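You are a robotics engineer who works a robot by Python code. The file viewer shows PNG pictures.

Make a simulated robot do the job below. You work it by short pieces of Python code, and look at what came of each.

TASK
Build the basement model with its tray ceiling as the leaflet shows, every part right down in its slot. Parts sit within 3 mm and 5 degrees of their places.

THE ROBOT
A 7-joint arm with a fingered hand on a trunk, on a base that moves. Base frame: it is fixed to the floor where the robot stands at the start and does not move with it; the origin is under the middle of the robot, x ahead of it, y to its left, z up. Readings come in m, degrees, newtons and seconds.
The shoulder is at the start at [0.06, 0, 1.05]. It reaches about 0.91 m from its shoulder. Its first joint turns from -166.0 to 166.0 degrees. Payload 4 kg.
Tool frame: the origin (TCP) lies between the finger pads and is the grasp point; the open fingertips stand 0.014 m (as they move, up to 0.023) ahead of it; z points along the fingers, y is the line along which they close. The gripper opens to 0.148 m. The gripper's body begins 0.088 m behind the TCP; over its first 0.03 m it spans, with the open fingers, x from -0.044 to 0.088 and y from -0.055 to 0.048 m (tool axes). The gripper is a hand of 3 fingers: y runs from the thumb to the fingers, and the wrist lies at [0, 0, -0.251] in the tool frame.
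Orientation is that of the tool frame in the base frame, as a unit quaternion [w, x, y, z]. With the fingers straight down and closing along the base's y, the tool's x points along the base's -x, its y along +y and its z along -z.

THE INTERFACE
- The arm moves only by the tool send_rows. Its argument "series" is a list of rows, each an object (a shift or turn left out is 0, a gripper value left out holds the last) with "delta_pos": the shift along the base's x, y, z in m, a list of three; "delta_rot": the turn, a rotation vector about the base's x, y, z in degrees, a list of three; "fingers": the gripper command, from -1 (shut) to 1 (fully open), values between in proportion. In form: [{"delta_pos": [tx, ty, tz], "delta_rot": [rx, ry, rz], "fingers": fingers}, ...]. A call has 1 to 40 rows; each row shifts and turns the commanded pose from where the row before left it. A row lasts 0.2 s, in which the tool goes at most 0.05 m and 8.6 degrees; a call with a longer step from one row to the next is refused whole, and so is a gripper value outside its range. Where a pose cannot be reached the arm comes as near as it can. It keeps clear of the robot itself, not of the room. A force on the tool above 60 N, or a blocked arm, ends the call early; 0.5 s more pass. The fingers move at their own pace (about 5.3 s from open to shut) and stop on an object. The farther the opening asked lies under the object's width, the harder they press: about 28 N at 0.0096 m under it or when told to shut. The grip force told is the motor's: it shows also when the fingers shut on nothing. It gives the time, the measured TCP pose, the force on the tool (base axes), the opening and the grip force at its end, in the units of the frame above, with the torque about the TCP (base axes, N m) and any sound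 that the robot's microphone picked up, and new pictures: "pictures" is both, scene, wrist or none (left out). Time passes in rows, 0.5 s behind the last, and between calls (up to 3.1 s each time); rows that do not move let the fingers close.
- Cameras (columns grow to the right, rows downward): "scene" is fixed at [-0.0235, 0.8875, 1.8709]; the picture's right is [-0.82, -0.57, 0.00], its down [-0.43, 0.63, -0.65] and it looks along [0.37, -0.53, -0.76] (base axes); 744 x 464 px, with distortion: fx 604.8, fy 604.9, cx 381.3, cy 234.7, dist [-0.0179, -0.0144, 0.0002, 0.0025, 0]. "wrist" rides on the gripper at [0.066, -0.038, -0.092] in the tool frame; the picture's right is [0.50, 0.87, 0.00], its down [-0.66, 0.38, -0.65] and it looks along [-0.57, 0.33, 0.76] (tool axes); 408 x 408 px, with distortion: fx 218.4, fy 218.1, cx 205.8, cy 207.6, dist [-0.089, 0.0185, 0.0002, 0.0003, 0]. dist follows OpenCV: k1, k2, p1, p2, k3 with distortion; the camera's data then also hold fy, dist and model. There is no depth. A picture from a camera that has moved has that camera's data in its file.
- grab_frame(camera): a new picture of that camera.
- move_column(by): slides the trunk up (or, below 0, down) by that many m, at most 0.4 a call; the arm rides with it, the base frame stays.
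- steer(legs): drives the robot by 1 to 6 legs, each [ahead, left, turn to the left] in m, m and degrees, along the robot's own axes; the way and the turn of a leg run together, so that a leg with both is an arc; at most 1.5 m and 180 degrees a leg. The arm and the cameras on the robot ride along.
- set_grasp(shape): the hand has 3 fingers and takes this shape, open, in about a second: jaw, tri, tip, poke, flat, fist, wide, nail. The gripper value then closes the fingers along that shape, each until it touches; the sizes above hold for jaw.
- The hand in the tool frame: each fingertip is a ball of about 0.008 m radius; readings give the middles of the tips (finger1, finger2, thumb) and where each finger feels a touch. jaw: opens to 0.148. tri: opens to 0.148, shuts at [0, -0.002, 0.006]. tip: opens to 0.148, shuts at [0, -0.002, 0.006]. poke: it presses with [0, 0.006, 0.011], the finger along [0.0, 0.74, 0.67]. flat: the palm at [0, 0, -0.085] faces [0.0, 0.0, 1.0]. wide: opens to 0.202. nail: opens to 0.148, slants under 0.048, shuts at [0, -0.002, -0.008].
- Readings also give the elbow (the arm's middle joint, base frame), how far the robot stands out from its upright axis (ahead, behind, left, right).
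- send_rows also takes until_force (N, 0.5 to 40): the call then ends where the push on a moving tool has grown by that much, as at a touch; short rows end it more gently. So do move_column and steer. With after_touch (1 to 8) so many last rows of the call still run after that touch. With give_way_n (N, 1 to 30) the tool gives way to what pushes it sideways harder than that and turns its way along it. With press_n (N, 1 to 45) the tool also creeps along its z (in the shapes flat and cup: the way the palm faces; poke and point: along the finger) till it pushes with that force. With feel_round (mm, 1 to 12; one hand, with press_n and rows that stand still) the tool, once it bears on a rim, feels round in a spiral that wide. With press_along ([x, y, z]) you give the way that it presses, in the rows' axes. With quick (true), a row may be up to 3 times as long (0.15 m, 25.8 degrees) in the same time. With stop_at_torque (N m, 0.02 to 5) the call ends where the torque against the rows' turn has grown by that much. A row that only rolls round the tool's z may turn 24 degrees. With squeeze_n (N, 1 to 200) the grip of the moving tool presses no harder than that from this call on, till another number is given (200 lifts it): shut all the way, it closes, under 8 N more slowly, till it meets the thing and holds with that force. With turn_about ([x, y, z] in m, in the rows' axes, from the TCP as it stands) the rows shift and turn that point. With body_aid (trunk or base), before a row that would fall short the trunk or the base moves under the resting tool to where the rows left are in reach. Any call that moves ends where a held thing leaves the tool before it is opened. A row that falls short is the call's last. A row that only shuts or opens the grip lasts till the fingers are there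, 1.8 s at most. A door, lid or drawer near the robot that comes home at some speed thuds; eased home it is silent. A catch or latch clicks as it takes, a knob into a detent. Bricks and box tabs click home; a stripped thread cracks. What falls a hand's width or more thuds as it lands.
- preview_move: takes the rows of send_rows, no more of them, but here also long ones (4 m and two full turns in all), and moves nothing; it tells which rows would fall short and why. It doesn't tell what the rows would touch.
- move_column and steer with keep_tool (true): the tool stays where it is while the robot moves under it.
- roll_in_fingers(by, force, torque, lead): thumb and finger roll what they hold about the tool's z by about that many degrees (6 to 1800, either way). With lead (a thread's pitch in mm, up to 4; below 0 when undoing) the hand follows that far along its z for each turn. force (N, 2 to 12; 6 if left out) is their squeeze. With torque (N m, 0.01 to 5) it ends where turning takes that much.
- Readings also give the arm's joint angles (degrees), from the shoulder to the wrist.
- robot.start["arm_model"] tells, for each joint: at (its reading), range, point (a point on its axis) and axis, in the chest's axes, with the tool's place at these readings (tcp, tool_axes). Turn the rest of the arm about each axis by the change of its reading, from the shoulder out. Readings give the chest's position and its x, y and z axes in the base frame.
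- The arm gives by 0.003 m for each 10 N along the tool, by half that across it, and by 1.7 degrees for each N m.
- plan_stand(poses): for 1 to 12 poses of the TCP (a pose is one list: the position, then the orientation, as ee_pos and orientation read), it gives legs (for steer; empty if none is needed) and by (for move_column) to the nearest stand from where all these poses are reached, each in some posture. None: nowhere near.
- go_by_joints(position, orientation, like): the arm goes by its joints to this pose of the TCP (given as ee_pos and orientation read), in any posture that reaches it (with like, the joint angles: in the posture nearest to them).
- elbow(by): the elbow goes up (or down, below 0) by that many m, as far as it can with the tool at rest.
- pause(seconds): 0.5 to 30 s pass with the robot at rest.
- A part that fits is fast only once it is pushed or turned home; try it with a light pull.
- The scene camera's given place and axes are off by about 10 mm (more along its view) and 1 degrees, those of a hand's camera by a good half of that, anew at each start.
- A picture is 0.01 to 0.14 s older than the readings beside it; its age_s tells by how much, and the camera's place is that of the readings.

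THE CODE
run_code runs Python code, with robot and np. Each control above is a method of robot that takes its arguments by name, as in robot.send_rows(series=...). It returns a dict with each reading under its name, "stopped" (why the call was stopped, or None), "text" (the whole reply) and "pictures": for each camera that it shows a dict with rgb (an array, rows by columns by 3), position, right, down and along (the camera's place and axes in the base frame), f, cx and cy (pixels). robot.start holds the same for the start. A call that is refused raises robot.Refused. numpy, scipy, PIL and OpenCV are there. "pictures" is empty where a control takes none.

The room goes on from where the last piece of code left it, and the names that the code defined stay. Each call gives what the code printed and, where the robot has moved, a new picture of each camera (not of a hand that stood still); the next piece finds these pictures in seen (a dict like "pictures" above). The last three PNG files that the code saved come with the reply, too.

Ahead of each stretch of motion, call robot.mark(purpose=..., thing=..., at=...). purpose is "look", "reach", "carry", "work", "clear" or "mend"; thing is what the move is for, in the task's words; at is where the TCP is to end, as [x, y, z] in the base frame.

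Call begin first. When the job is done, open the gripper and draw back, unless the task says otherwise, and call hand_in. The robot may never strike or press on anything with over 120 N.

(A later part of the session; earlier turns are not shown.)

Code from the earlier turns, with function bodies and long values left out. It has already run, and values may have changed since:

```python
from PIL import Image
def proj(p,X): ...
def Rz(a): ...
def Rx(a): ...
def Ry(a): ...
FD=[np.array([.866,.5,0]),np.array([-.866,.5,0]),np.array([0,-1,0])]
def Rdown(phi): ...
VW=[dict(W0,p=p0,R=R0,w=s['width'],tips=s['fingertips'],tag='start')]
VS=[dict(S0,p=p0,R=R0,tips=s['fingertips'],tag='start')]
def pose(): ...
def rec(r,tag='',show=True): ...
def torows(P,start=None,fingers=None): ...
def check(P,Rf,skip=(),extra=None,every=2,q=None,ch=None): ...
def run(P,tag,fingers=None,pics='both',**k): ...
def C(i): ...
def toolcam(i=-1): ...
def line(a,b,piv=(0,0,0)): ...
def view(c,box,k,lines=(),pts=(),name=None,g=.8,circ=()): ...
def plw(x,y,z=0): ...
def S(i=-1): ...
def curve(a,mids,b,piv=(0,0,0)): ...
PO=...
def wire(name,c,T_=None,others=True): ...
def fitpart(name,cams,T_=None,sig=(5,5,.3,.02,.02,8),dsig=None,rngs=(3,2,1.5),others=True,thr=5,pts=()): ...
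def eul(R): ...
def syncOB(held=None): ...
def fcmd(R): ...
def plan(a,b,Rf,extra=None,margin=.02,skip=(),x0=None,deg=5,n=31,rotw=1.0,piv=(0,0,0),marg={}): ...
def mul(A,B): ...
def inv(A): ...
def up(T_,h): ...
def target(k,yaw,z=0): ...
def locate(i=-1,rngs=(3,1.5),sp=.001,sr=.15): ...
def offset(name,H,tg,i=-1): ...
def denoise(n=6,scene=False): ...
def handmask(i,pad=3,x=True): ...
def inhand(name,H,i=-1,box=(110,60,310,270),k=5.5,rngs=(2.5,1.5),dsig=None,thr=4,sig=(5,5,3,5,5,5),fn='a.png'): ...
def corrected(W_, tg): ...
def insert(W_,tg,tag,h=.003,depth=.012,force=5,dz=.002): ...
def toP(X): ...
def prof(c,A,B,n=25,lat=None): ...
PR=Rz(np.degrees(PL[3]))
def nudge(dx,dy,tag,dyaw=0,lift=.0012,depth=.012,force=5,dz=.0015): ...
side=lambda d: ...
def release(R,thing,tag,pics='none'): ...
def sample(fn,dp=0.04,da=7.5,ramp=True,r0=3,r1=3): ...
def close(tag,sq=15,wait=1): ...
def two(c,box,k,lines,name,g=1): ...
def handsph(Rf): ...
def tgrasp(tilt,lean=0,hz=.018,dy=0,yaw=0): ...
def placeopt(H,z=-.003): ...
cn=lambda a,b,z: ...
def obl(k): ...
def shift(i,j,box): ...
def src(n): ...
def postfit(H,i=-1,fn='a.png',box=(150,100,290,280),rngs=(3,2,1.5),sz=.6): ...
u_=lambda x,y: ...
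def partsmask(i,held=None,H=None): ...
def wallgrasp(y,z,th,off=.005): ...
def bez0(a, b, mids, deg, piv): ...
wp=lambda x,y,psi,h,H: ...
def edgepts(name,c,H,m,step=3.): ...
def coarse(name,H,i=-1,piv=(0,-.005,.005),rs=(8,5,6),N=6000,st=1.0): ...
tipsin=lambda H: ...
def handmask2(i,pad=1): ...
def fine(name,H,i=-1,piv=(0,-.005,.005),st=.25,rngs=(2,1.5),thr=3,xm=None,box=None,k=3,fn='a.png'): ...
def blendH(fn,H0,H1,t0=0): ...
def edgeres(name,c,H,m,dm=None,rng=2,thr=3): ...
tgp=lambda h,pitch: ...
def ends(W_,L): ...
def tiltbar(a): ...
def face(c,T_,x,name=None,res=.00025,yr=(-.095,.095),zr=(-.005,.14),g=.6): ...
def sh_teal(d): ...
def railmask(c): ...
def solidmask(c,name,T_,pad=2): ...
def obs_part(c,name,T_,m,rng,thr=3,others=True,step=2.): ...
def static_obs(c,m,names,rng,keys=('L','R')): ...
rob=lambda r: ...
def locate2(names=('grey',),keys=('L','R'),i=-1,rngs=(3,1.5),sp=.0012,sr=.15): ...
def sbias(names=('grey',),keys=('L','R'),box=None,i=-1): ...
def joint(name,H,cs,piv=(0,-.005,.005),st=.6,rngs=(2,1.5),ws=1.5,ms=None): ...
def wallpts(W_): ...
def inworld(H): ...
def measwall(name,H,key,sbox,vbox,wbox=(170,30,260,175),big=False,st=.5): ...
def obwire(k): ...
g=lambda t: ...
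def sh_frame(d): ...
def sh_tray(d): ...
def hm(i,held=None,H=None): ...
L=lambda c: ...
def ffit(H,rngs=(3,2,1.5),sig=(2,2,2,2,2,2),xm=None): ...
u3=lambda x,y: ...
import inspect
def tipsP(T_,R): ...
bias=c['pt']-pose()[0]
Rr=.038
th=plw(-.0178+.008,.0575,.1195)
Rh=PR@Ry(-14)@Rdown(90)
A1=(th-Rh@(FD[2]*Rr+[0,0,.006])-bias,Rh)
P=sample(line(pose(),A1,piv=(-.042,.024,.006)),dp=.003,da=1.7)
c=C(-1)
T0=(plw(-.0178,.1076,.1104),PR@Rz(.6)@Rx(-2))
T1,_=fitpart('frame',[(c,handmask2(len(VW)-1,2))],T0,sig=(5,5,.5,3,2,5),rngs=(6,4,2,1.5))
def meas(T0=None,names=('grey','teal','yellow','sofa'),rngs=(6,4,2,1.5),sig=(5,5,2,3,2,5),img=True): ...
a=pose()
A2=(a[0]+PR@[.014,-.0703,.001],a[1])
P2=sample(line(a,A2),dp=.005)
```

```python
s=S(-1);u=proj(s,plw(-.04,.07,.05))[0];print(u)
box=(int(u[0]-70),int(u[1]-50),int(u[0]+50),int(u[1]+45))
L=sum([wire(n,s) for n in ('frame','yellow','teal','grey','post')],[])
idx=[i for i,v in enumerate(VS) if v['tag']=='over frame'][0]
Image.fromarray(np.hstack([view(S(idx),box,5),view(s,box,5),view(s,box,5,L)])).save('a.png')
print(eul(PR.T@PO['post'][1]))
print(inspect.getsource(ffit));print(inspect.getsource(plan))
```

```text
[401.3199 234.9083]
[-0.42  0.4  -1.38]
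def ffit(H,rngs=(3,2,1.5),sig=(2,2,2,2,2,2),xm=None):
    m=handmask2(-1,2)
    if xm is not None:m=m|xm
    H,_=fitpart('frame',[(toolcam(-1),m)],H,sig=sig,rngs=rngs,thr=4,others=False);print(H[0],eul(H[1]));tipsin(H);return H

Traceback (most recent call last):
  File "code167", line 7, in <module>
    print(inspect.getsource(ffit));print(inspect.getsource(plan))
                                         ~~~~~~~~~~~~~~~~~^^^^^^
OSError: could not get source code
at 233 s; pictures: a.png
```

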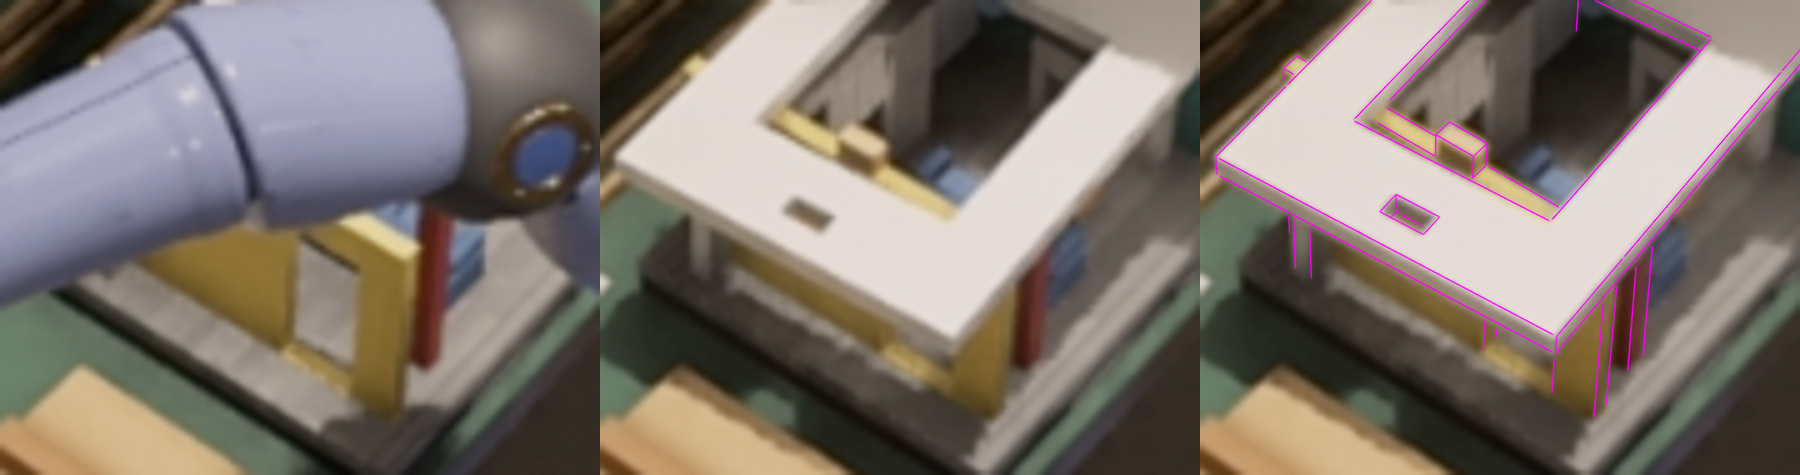

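```python
PO['frame']=(plw(-.0084,.0459,.1106),PR@Rz(3.5));syncOB()
c=C(-1);bias=c['pt']-pose()[0];bias=(bias+[0,0,-.0009])*.6
Tf=PO['frame'];Rg=Tf[1]@Ry(1.5)@Rdown(90)
mid=Tf[0]+Tf[1]@[-.0667,0,.0052]      # middle between thumb and fingers
G=(mid-Rg@[0,-.0095,.006],Rg)
print([((G[0]+Rg@(FD[k]*Rr+[0,0,.006])-Tf[0])@Tf[1]*1e3).round(1) for k in range(3)])
Gc=(G[0]-bias,Rg);a=pose();Hv=up(Gc,.02)
f=curve(a,[a[0]+PR@[-.002,.008,.028],Hv[0]+[0,0,.022]],Hv)
P=sample(f,dp=.015,da=3)
q=check(P,Rr,every=1)
Pd=sample(line(Hv,Gc),dp=.005);check(Pd,Rr,every=1,q=q)
```

```text
[array([-38.2,  32.9,   4.5]), array([-38.2, -32.9,   4.5]), array([-95.2,   0. ,   5.9])]
0 [0.491 0.049 0.937] [-10. -17.  -7. 106.  -3.  78.   7.] 0.0 [(0.001, 'tip', 'frame#2'), (0.01, 'tip', 'frame#5'), (0.0101, 'tip', 'frame#1')]
1 [0.485 0.053 0.944] [-10. -16.  -7. 104.  -3.  81.   7.] 0.0 [(0.0092, 'tip', 'frame#2'), (0.0159, 'tip', 'frame#1'), (0.0159, 'tip', 'frame#5')]
2 [0.474 0.061 0.949] [-11. -17.  -6. 103.  -3.  84.   8.] 0.0 [(0.0189, 'tip', 'frame#2'), (0.0208, 'tip', 'frame#1'), (0.0218, 'tip', 'frame#5')]
3 [0.462 0.068 0.952] [-11. -18.  -5. 103.  -3.  86.   9.] 0.0 [(0.0234, 'tip', 'frame#2'), (0.0266, 'tip', 'frame#1'), (0.0269, 'tip', 'frame#5')]
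4 [0.449 0.075 0.954] [-12. -18.  -4. 103.  -2.  88.  10.] 0.0 [(0.0211, 'tip', 'frame#0'), (0.0245, 'tip', 'frame#2'), (0.0316, 'tip', 'frame#5')]
5 [0.436 0.082 0.954] [-12. -19.  -3. 104.  -2.  90.  11.] 0.0 [(0.0187, 'tip', 'frame#0'), (0.025, 'tip', 'frame#2'), (0.0363, 'tip', 'frame#5')]
6 [0.423 0.089 0.954] [-12. -20.  -2. 105.  -2.  92.  12.] 0.0 [(0.0189, 'tip', 'frame#0'), (0.0259, 'tip', 'frame#2'), (0.034, 'tip', 'yellow#3')]
7 [0.41  0.096 0.952] [-13. -21.  -1. 105.  -1.  93.  13.] 0.0 [(0.0179, 'tip', 'frame#0'), (0.0271, 'tip', 'frame#2'), (0.0294, 'tip', 'yellow#3')]
8 [0.398 0.103 0.948] [-13. -22.   0. 107.  -0.  94.  14.] 0.0 [(0.0151, 'tip', 'frame#0'), (0.028, 'tip', 'frame#2'), (0.029, 'tip', 'yellow#3')]
9 [0.391 0.106 0.942] [-13. -22.   1. 108.   0.  95.  14.] 0.0 [(0.0127, 'tip', 'frame#0'), (0.0247, 'tip', 'yellow#5'), (0.0273, 'tip', 'frame#2')]
10 [0.39  0.107 0.938] [-13. -21.   0. 108.   1.  95.  14.] 0.0 [(0.0099, 'tip', 'frame#0'), (0.0208, 'tip', 'yellow#5'), (0.0242, 'tip', 'yellow#6')]
0 [0.39  0.107 0.937] [-13. -21.   0. 108.   1.  95.  14.] 0.0 [(0.0086, 'tip', 'frame#0'), (0.0194, 'tip', 'yellow#5'), (0.023, 'tip', 'yellow#6')]
1 [0.39  0.107 0.933] [-13. -22.   0. 109.   1.  94.  14.] 0.0 [(0.0064, 'tip', 'frame#0'), (0.0166, 'tip', 'yellow#5'), (0.0206, 'tip', 'yellow#6')]
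2 [0.39  0.107 0.928] [-13. -22.   0. 110.   1.  93.  14.] 0.0 [(0.0038, 'tip', 'frame#0'), (0.0128, 'tip', 'yellow#5'), (0.0173, 'tip', 'yellow#6')]
3 [0.39  0.107 0.923] [-14. -22.   0. 111.   1.  92.  14.] 0.0 [(0.0026, 'tip', 'frame#0'), (0.0096, 'tip', 'yellow#5'), (0.0148, 'tip', 'yellow#6')]
4 [0.39  0.107 0.92 ] [-14. -22.   0. 112.   1.  92.  14.] 0.0 [(0.0026, 'tip', 'frame#0'), (0.0079, 'tip', 'yellow#5'), (0.0136, 'tip', 'yellow#6')]
5 [0.39  0.107 0.918] [-14. -22.   0. 112.   1.  91.  14.] 0.0 [(0.0026, 'tip', 'frame#0'), (0.0068, 'tip', 'yellow#5'), (0.0131, 'tip', 'yellow#6')]
at 233 s; pictures: none, as the robot has not moved
```

```python
Rr=.040
Hv=up(Gc,.015)
P=sample(curve(a,[a[0]+PR@[-.002,.008,.024],Hv[0]+[0,0,.024]],Hv),dp=.015,da=3)
rows=torows(P);rows[3]['fingers']=float(fcmd(Rr))
robot.mark(purpose='mend',thing='ceiling frame',at=Gc[0].tolist())
r=rec(robot.send_rows(series=rows,pictures='both'),'over near bar')
denoise(4,True)
H=meas(sig=(5,5,1,.3,.3,5),rngs=(4,2,1.5))
```

```text
| over near bar W87 S84 time: 235.7; ee_pos: [0.389, 0.1074, 0.9326]; orientation: [-0.006, 0.706, 0.708, -0.007]; ft_force: [0.7, 0.3, -0.1]; ft_torque: [-0.03, -0.05, -0.01]; width: 0.0646; grip_force: 0.1; fingertips: [[0.0342, 0.0198, 0.0064], [-0.0344, 0.0203, 0.0061], [0.0, -0.0399, 0.0051]]; joint angles: [-13.2, -22.1, 0.9, 109.4, 0.5, 93.9, 13.8]; joints allow a turn about the tool's z of: [150.0, -250.0]
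frame d [ 0.64  0.34  0.98 -0.07 -0.02 -0.31] sd [0.03 0.02 0.04 0.03 0.04 0.02] n [(539, np.float64(0.15))] dims 
locate2 87 243 0.31 [-0.1  -0.23 -0.74] [-0.47  0.13 -0.1 ] sd [0.16 0.05 0.17]
frame at [ -7.91  45.74 110.71] [-0.54  0.11  3.1 ] tcp [-66.29  41.85 135.98] bias [ 0.33 -0.1  -0.25]
tips in part [[-39.1, 33.3, 18.4], [-38.2, -35.2, 18.7], [-98.5, -1.2, 20.8]]
at 236 s; pictures: scene, wrist, a.png
```

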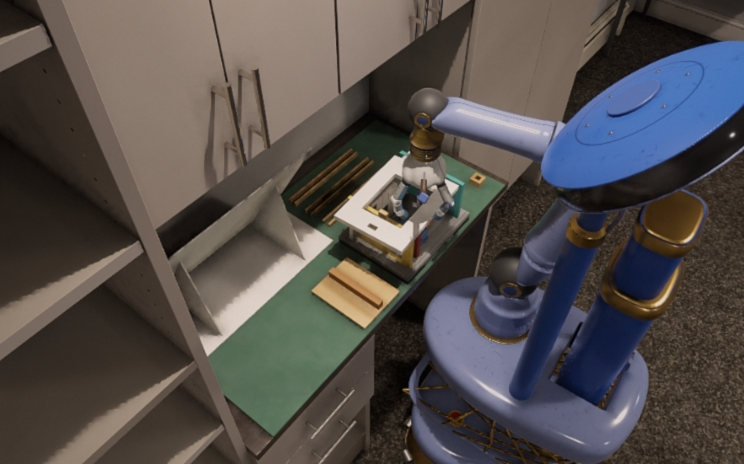

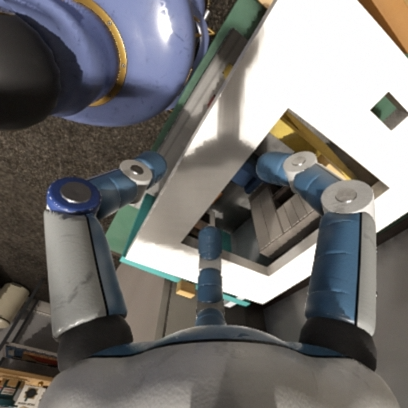

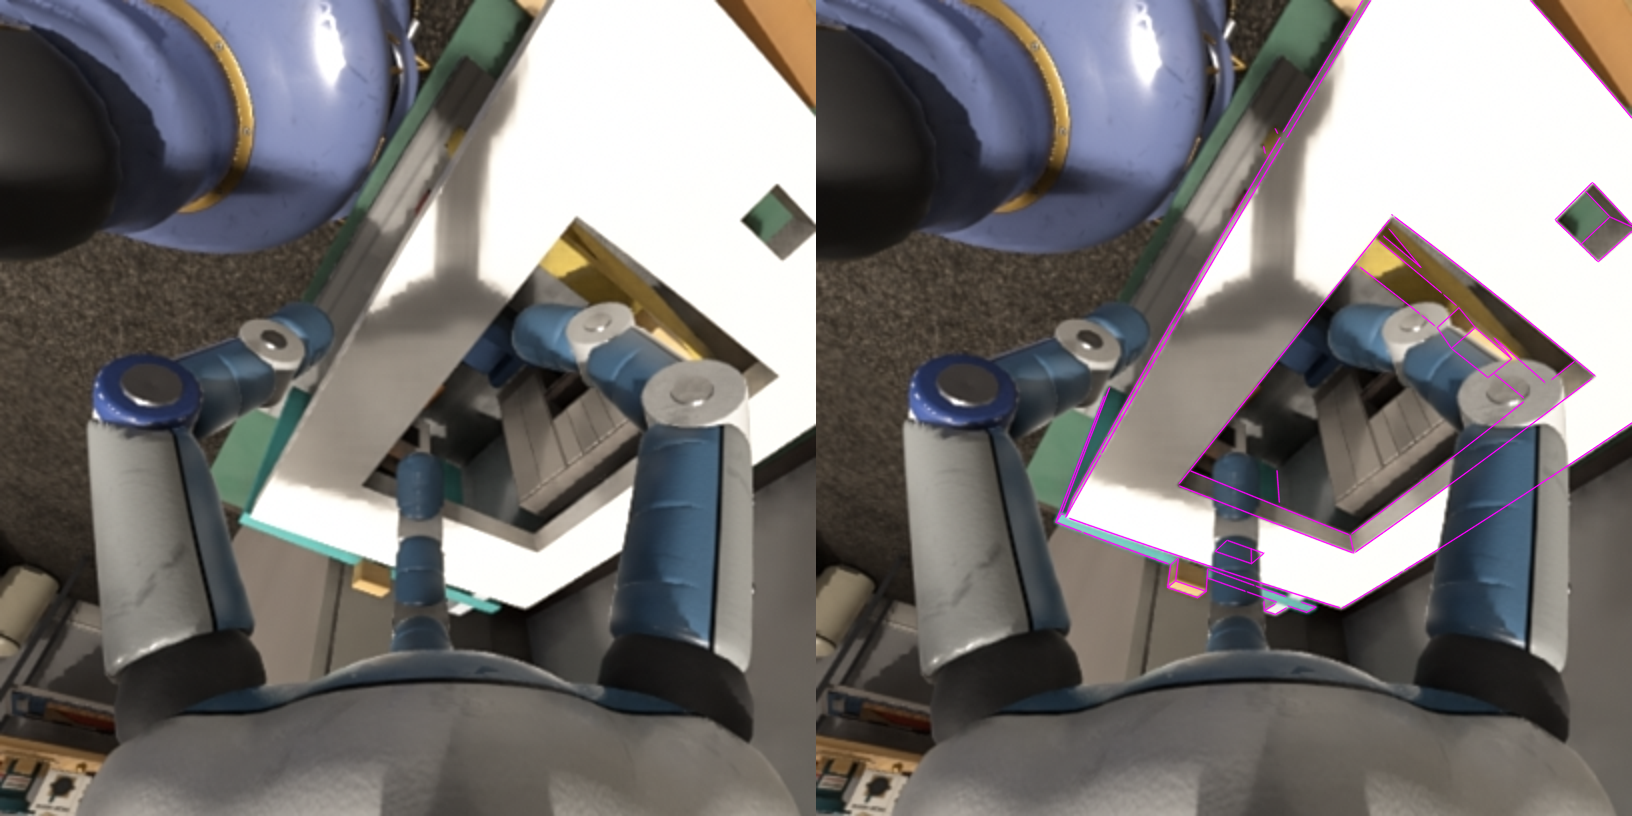

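```python
a=pose();G=(a[0]+PR@[.0013,.0009,-.014],a[1])
r=run(sample(line(a,G),dp=.005),'astride bar',until_force=4,pics='wrist')
if r['stopped'] is None and 'touch' not in r['text']:
    r=close('pinch frame',sq=14,wait=2)
    denoise(4,True)
    Hf=mul(inv((C(-1)['pt'],C(-1)['Rt'])),PO['frame'])
    two(C(-1),(0,0,408,408),2,wire('frame',C(-1)),'a.png')
```

```text
| astride bar W88 S84 time: 237.0; ee_pos: [0.3911, 0.1095, 0.9186]; orientation: [-0.006, 0.706, 0.708, -0.007]; ft_force: [-0.1, 0.5, 0.1]; ft_torque: [-0.01, -0.03, 0.0]; width: 0.0646; grip_force: 0.0; fingertips: [[0.0342, 0.0198, 0.0064], [-0.0344, 0.0203, 0.0061], [0.0, -0.0399, 0.0051]]; joint angles: [-13.2, -22.1, 1.1, 111.7, 0.6, 91.4, 14.1]; joints allow a turn about the tool's z of: [150.0, -250.0]
| pinch frame W89 S85 time: 239.9; ee_pos: [0.3904, 0.1085, 0.919]; orientation: [-0.006, 0.706, 0.708, -0.007]; ft_force: [-0.6, 0.0, -0.4]; mean force: [0.21, -0.02, 0.0]; ft_torque: [-0.02, 0.01, -0.03]; width: 0.039; grip_force: 14.0; fingertips: [[0.0082, 0.0082, 0.003], [-0.0081, 0.0086, 0.0034], [0.0001, -0.038, 0.0064]]; touch: [[0.0082, 0.0022, 0.0034], [-0.008, 0.0022, 0.0033], [-0.0006, -0.0324, 0.005]]; joint angles: [-13.2, -22.0, 1.0, 111.8, 0.5, 91.3, 13.9]; joints allow a turn about the tool's z of: [150.0, -250.0]
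at 240 s; pictures: scene, wrist, a.png
```

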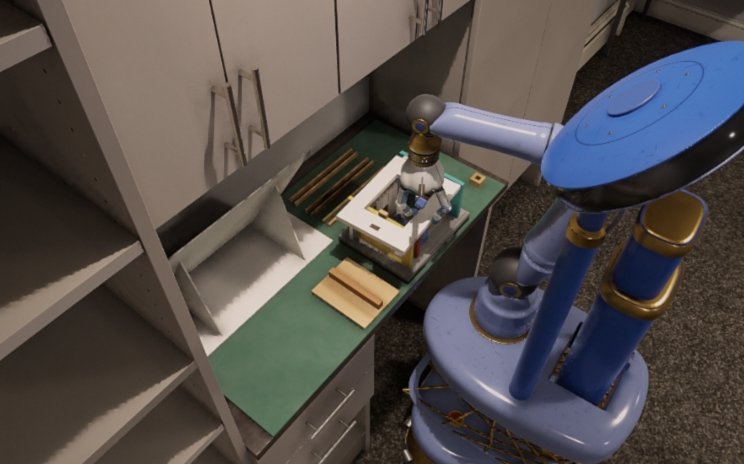

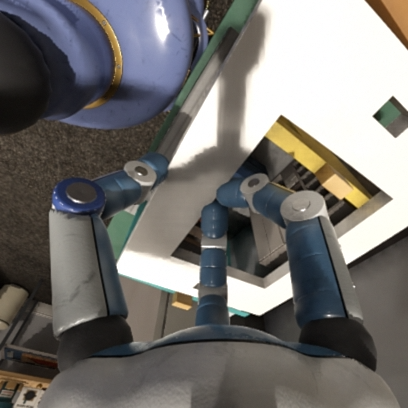

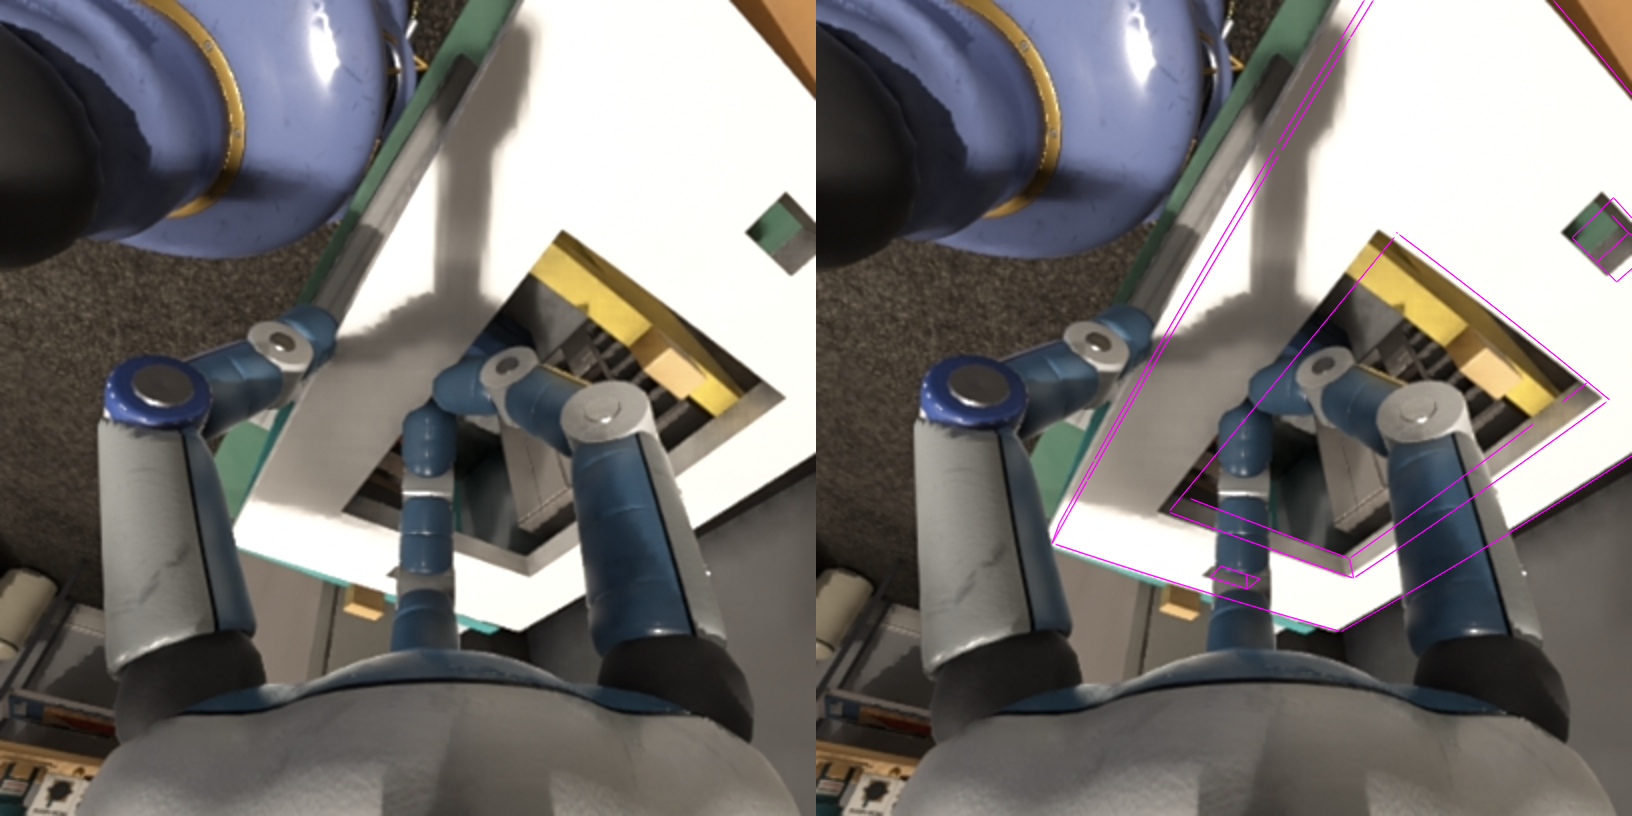

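```python
Hf=(Hf[0]+[0,-.0052,0],Hf[1])
Hf=ffit(Hf,rngs=(5,3,2,1.5),sig=(3,3,3,3,3,3))
W_=inworld(Hf);print(toP(W_[0])*1e3,eul(PR.T@W_[1]))
two(toolcam(-1),(0,0,408,408),2,wire('frame',toolcam(-1),Hf,False),'a.png')
```

```text
frame d [-1.03  0.32 -0.95 -0.2   0.44 -0.42] sd [0.02 0.03 0.03 0.03 0.03 0.02] n [(483, np.float64(0.19))] dims 
[-0.0025  0.0524  0.0101] [179.96   1.17  90.04]
tips in part [[-44.0, 10.6, 8.0], [-43.6, -5.7, 7.6], [-90.3, 2.5, 5.6]]
[-12.6945  44.4069 111.7538] [-0.1  -0.09  3.5 ]
at 240 s; pictures: a.png
```

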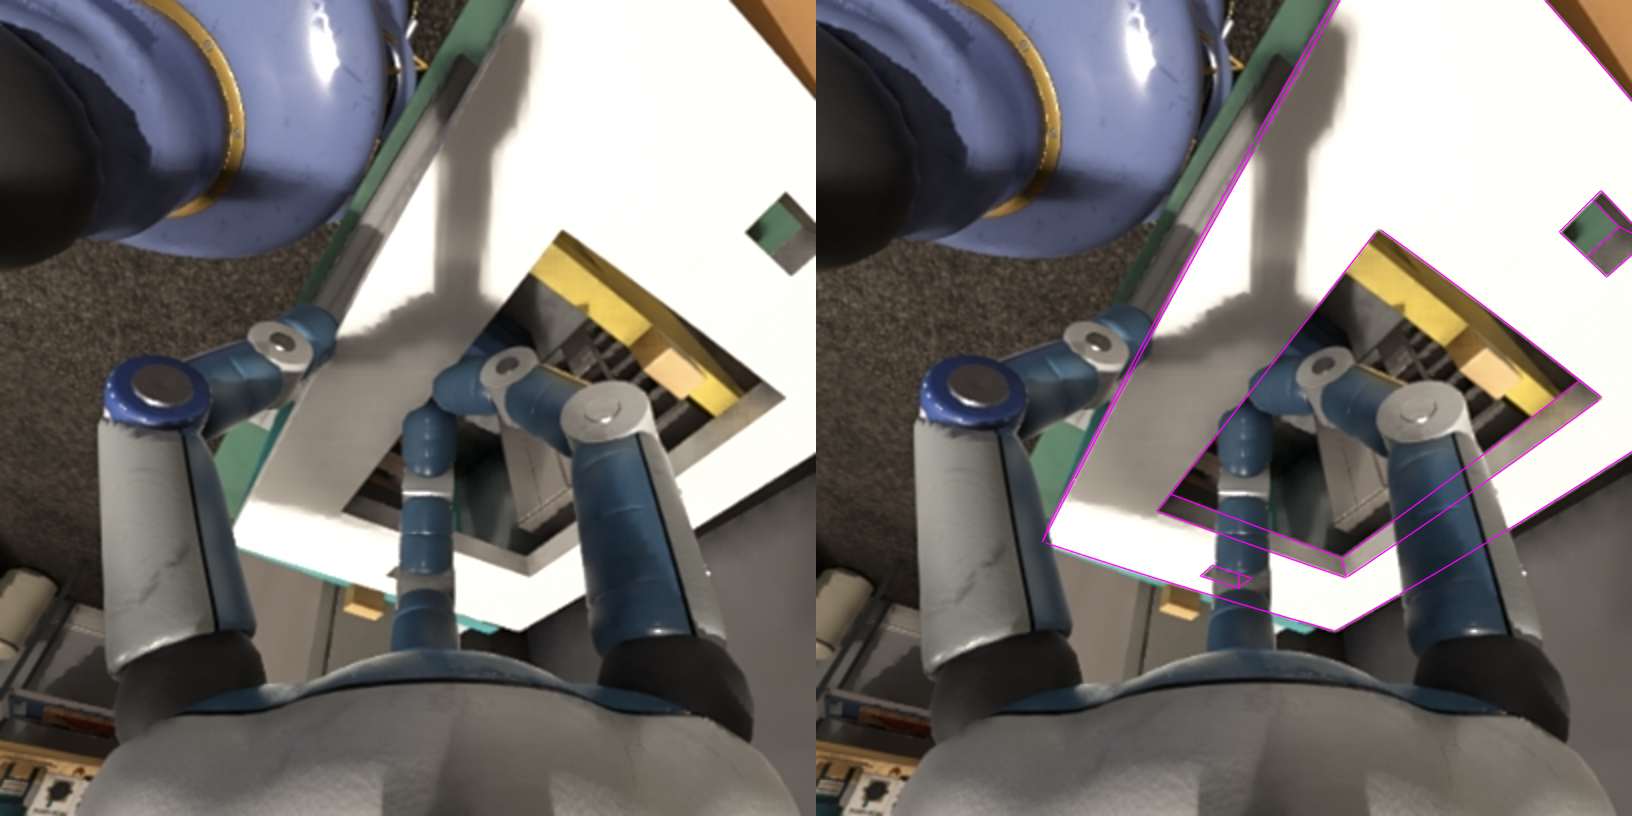

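```python
tgF=(plw(-.0065,0,.1104),PR)
robot.mark(purpose='carry',thing='ceiling frame',at=mul(tgF,inv(Hf))[0].tolist())
a=pose()
r=run(sample(line(a,up(a,.02)),dp=.005),'lift frame 2',until_force=5)
denoise(2,False)
c=toolcam(-1);two(c,(0,0,408,408),2,wire('frame',c,Hf,False),'a.png')
```

```text
| lift frame 2 W90 S86 time: 241.6; ee_pos: [0.3888, 0.1073, 0.9382]; orientation: [-0.008, 0.706, 0.708, -0.008]; ft_force: [1.0, 0.0, -1.8]; ft_torque: [0.0, 0.08, 0.0]; width: 0.0395; grip_force: 13.7; fingertips: [[0.008, 0.0066, 0.0029], [-0.009, 0.0068, 0.0025], [-0.0004, -0.0386, 0.0054]]; touch: [[0.0074, 0.0009, 0.0036], [-0.009, 0.0005, 0.0038], [0.0005, -0.0335, 0.0063]]; joint angles: [-13.1, -21.6, 1.0, 107.9, 0.6, 95.0, 13.9]; joints allow a turn about the tool's z of: [160.0, -250.0]
at 242 s; pictures: scene, wrist, a.png
```

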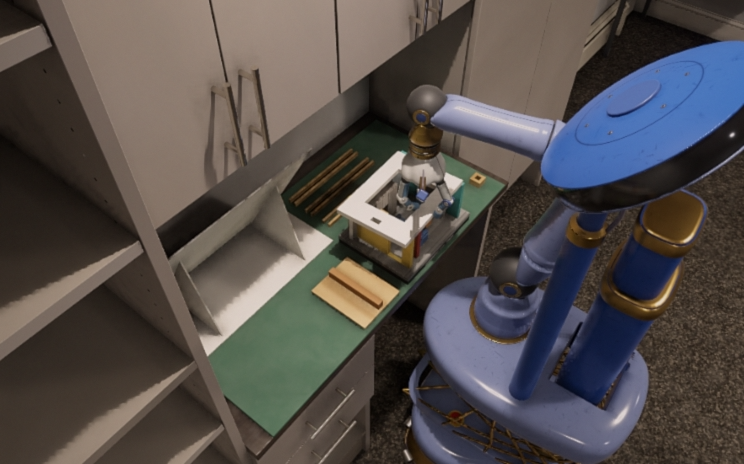

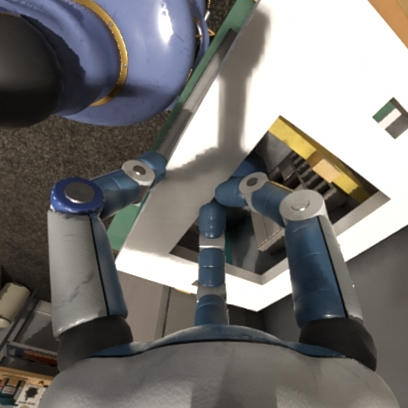

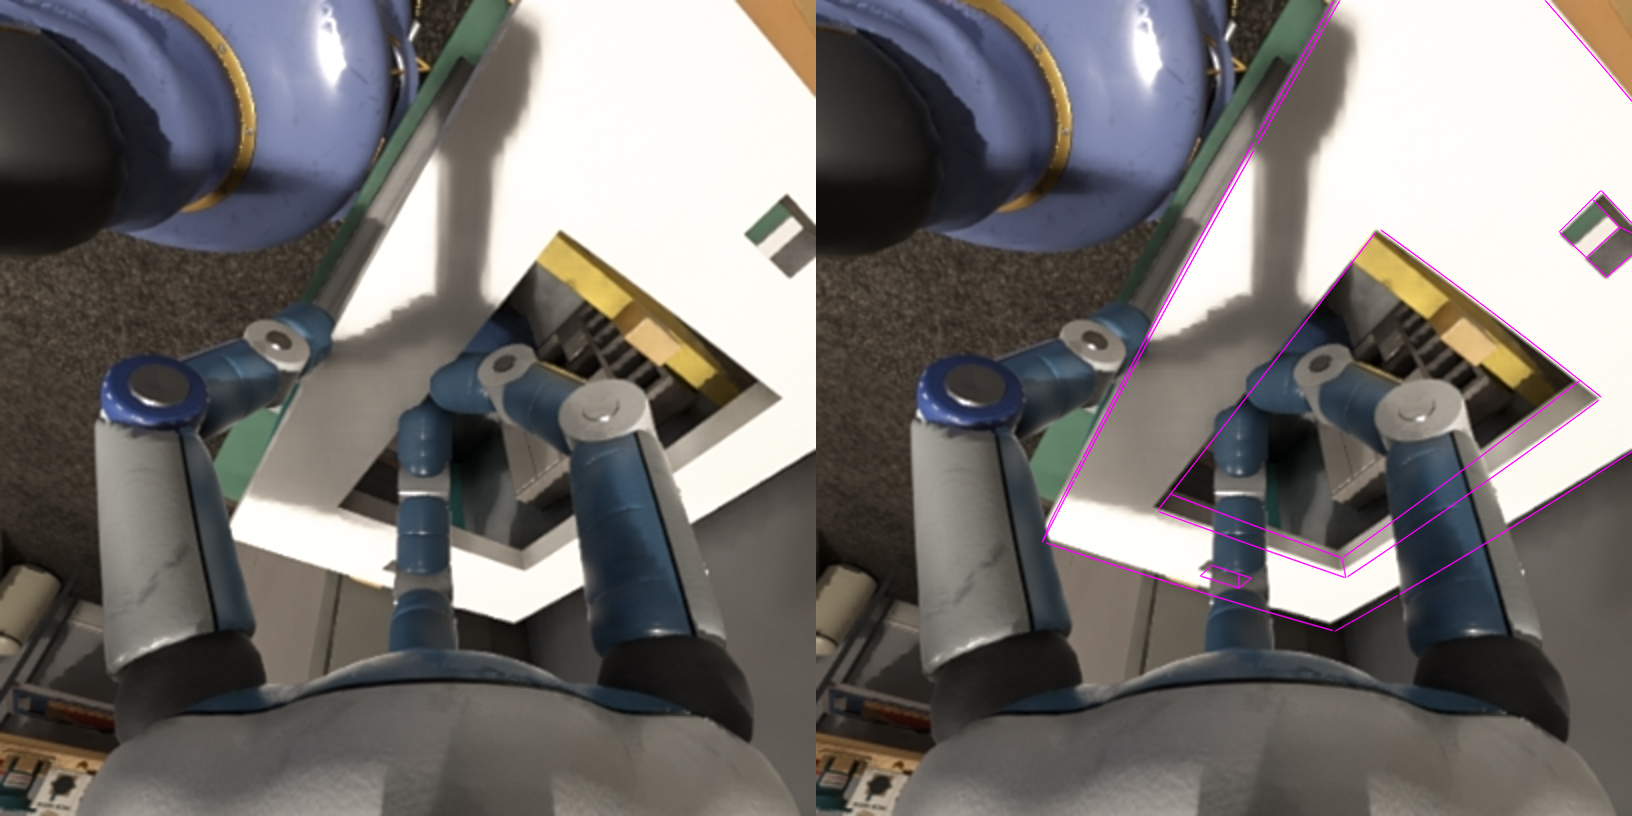

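```python
Hf=ffit(Hf,rngs=(6,4,2,1.5),sig=(3,3,3,3,3,3))
PO['frame']=inworld(Hf);locate2(('yellow','teal','grey','bar'),())
W_=PO['frame']=inworld(Hf);print(toP(W_[0])*1e3,eul(PR.T@W_[1]))
for p in [(0,.0946,0),(0,-.0946,0),(0,-.1145,0)]:print((toP(W_[0]+W_[1]@p)*1e3).round(1))
c=C(-1);two(c,(200,80,408,290),4,sum([wire(n,c) for n in ('frame','yellow','teal','grey','bar')],[]),'a.png')
s=S(-1);u=proj(s,plw(0,.04,.1))[0];box=(int(u[0]-80),int(u[1]-70),int(u[0]+80),int(u[1]+70))
two(s,box,5,sum([wire(n,s) for n in ('frame','yellow','teal','grey','post')],[]),'b.png')
```

```text
frame d [-0.3  -1.29  1.08  0.76  1.38  0.29] sd [0.02 0.03 0.03 0.03 0.03 0.02] n [(475, np.float64(0.17))] dims 
[-0.0028  0.0511  0.0112] [-178.66    0.41   90.35]
tips in part [[-44.5, 10.7, 8.4], [-44.2, -6.3, 9.2], [-89.7, 2.0, 6.4]]
locate2 90 173 0.22 [ 0.87 -0.09  0.79] [-0.38  0.34 -0.23] sd [0.23 0.06 0.27]
[-14.4681  42.7123 130.3207] [0.91 1.29 2.94]
[-19.3 137.2 131.8]
[ -9.7 -51.8 128.8]
[ -8.6 -71.6 128.5]
at 242 s; pictures: a.png, b.png
```

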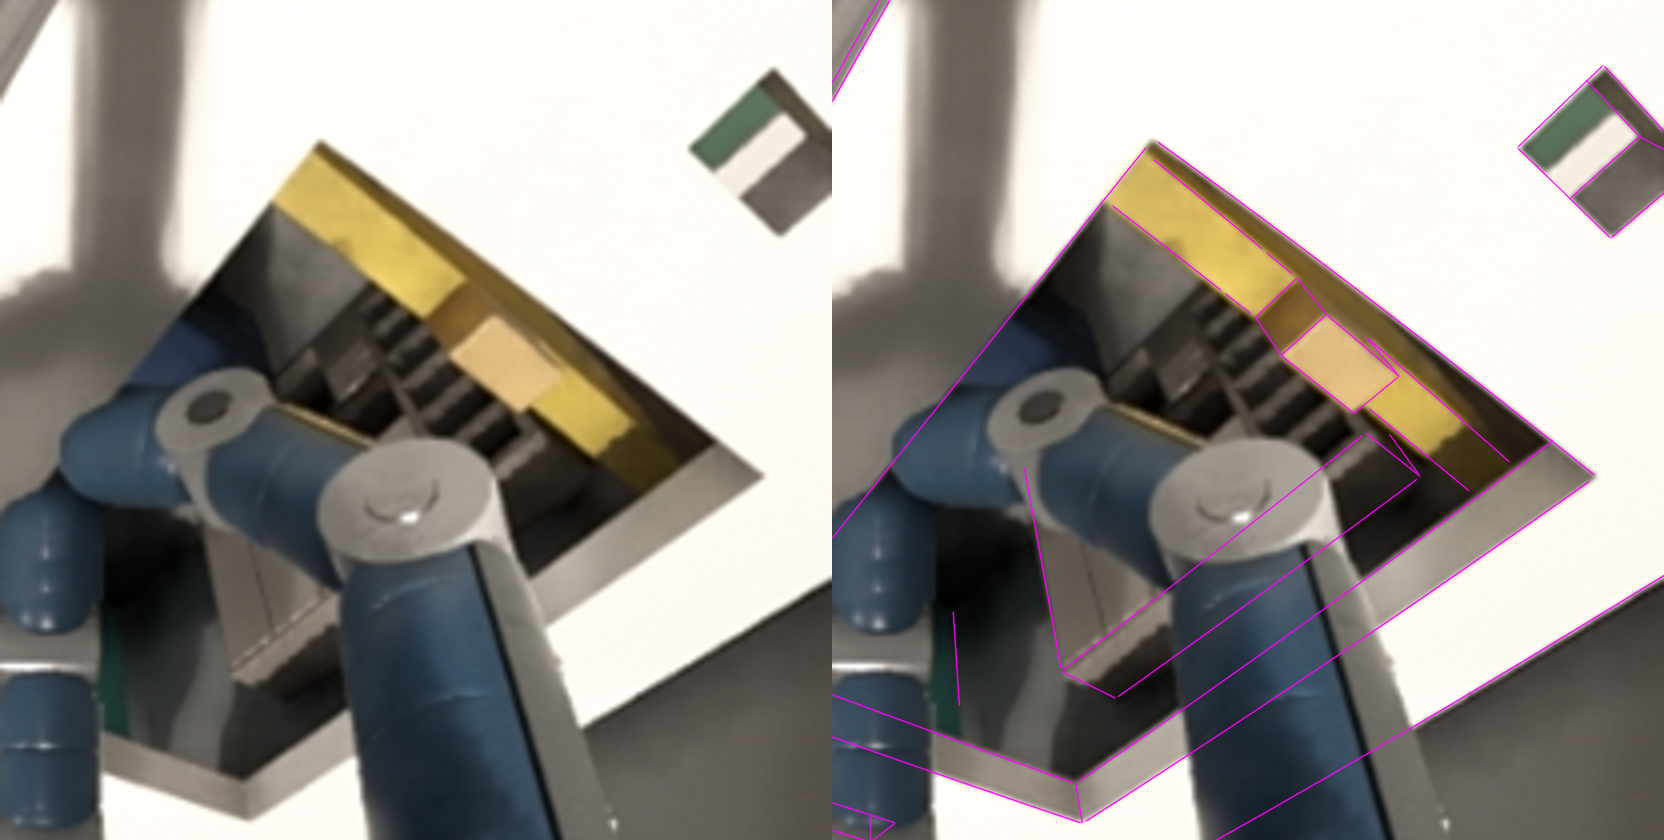

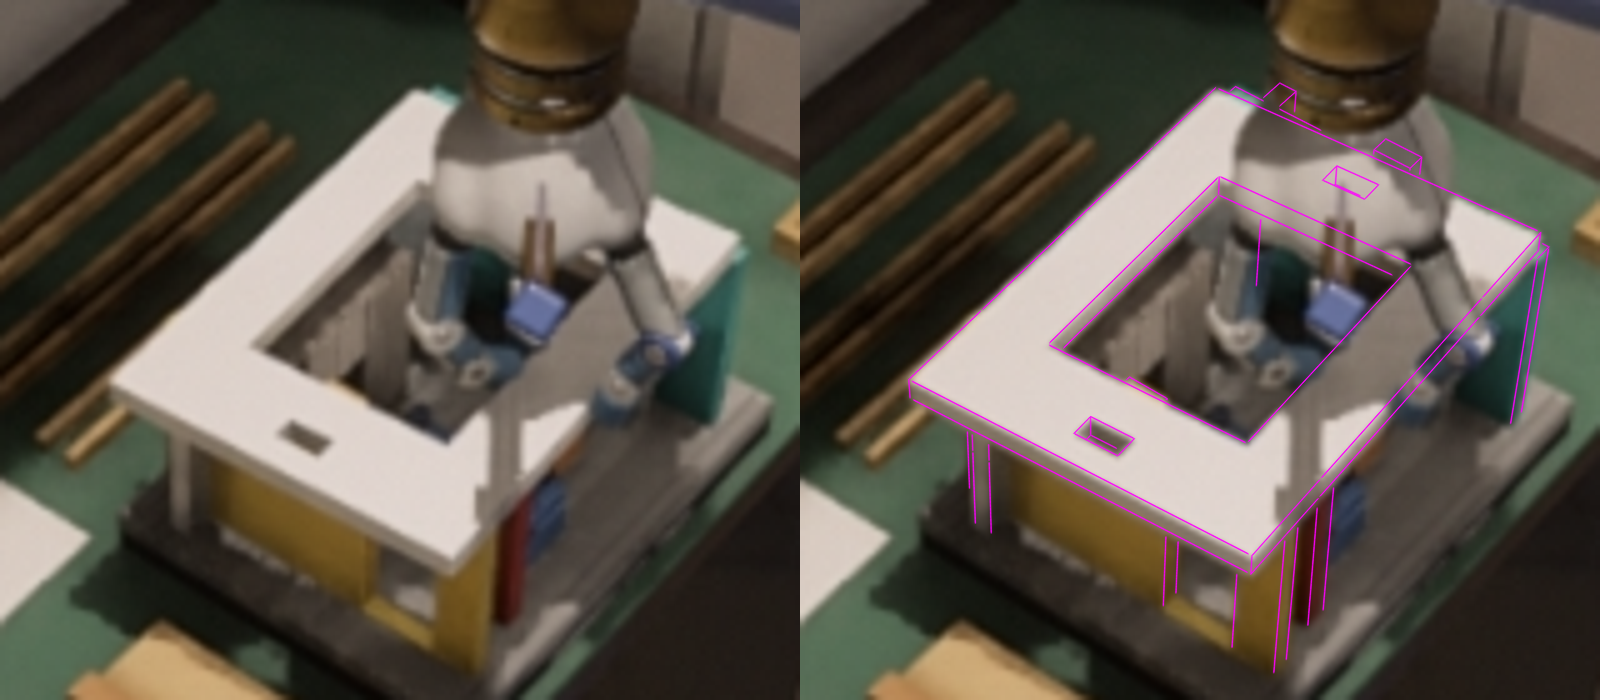

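```python
Fw90=PO['frame']
ims=[]
for i in (87,89,90):
    c=C(i);L=[(plw(-.1,-.125,0),plw(-.1,.125,0)),(plw(-.1,-.125,-.0215),plw(-.1,.125,-.0215)),(plw(-.1,.125,0),plw(-.08,.125,0)),(plw(-.1,-.125,0),plw(-.08,-.125,0))]
    ims.append(view(c,(95,0,275,290),3.3,L if i==89 else (),g=.7))
Image.fromarray(np.hstack(ims)).save('a.png')
```

```text
at 242 s; pictures: a.png
```

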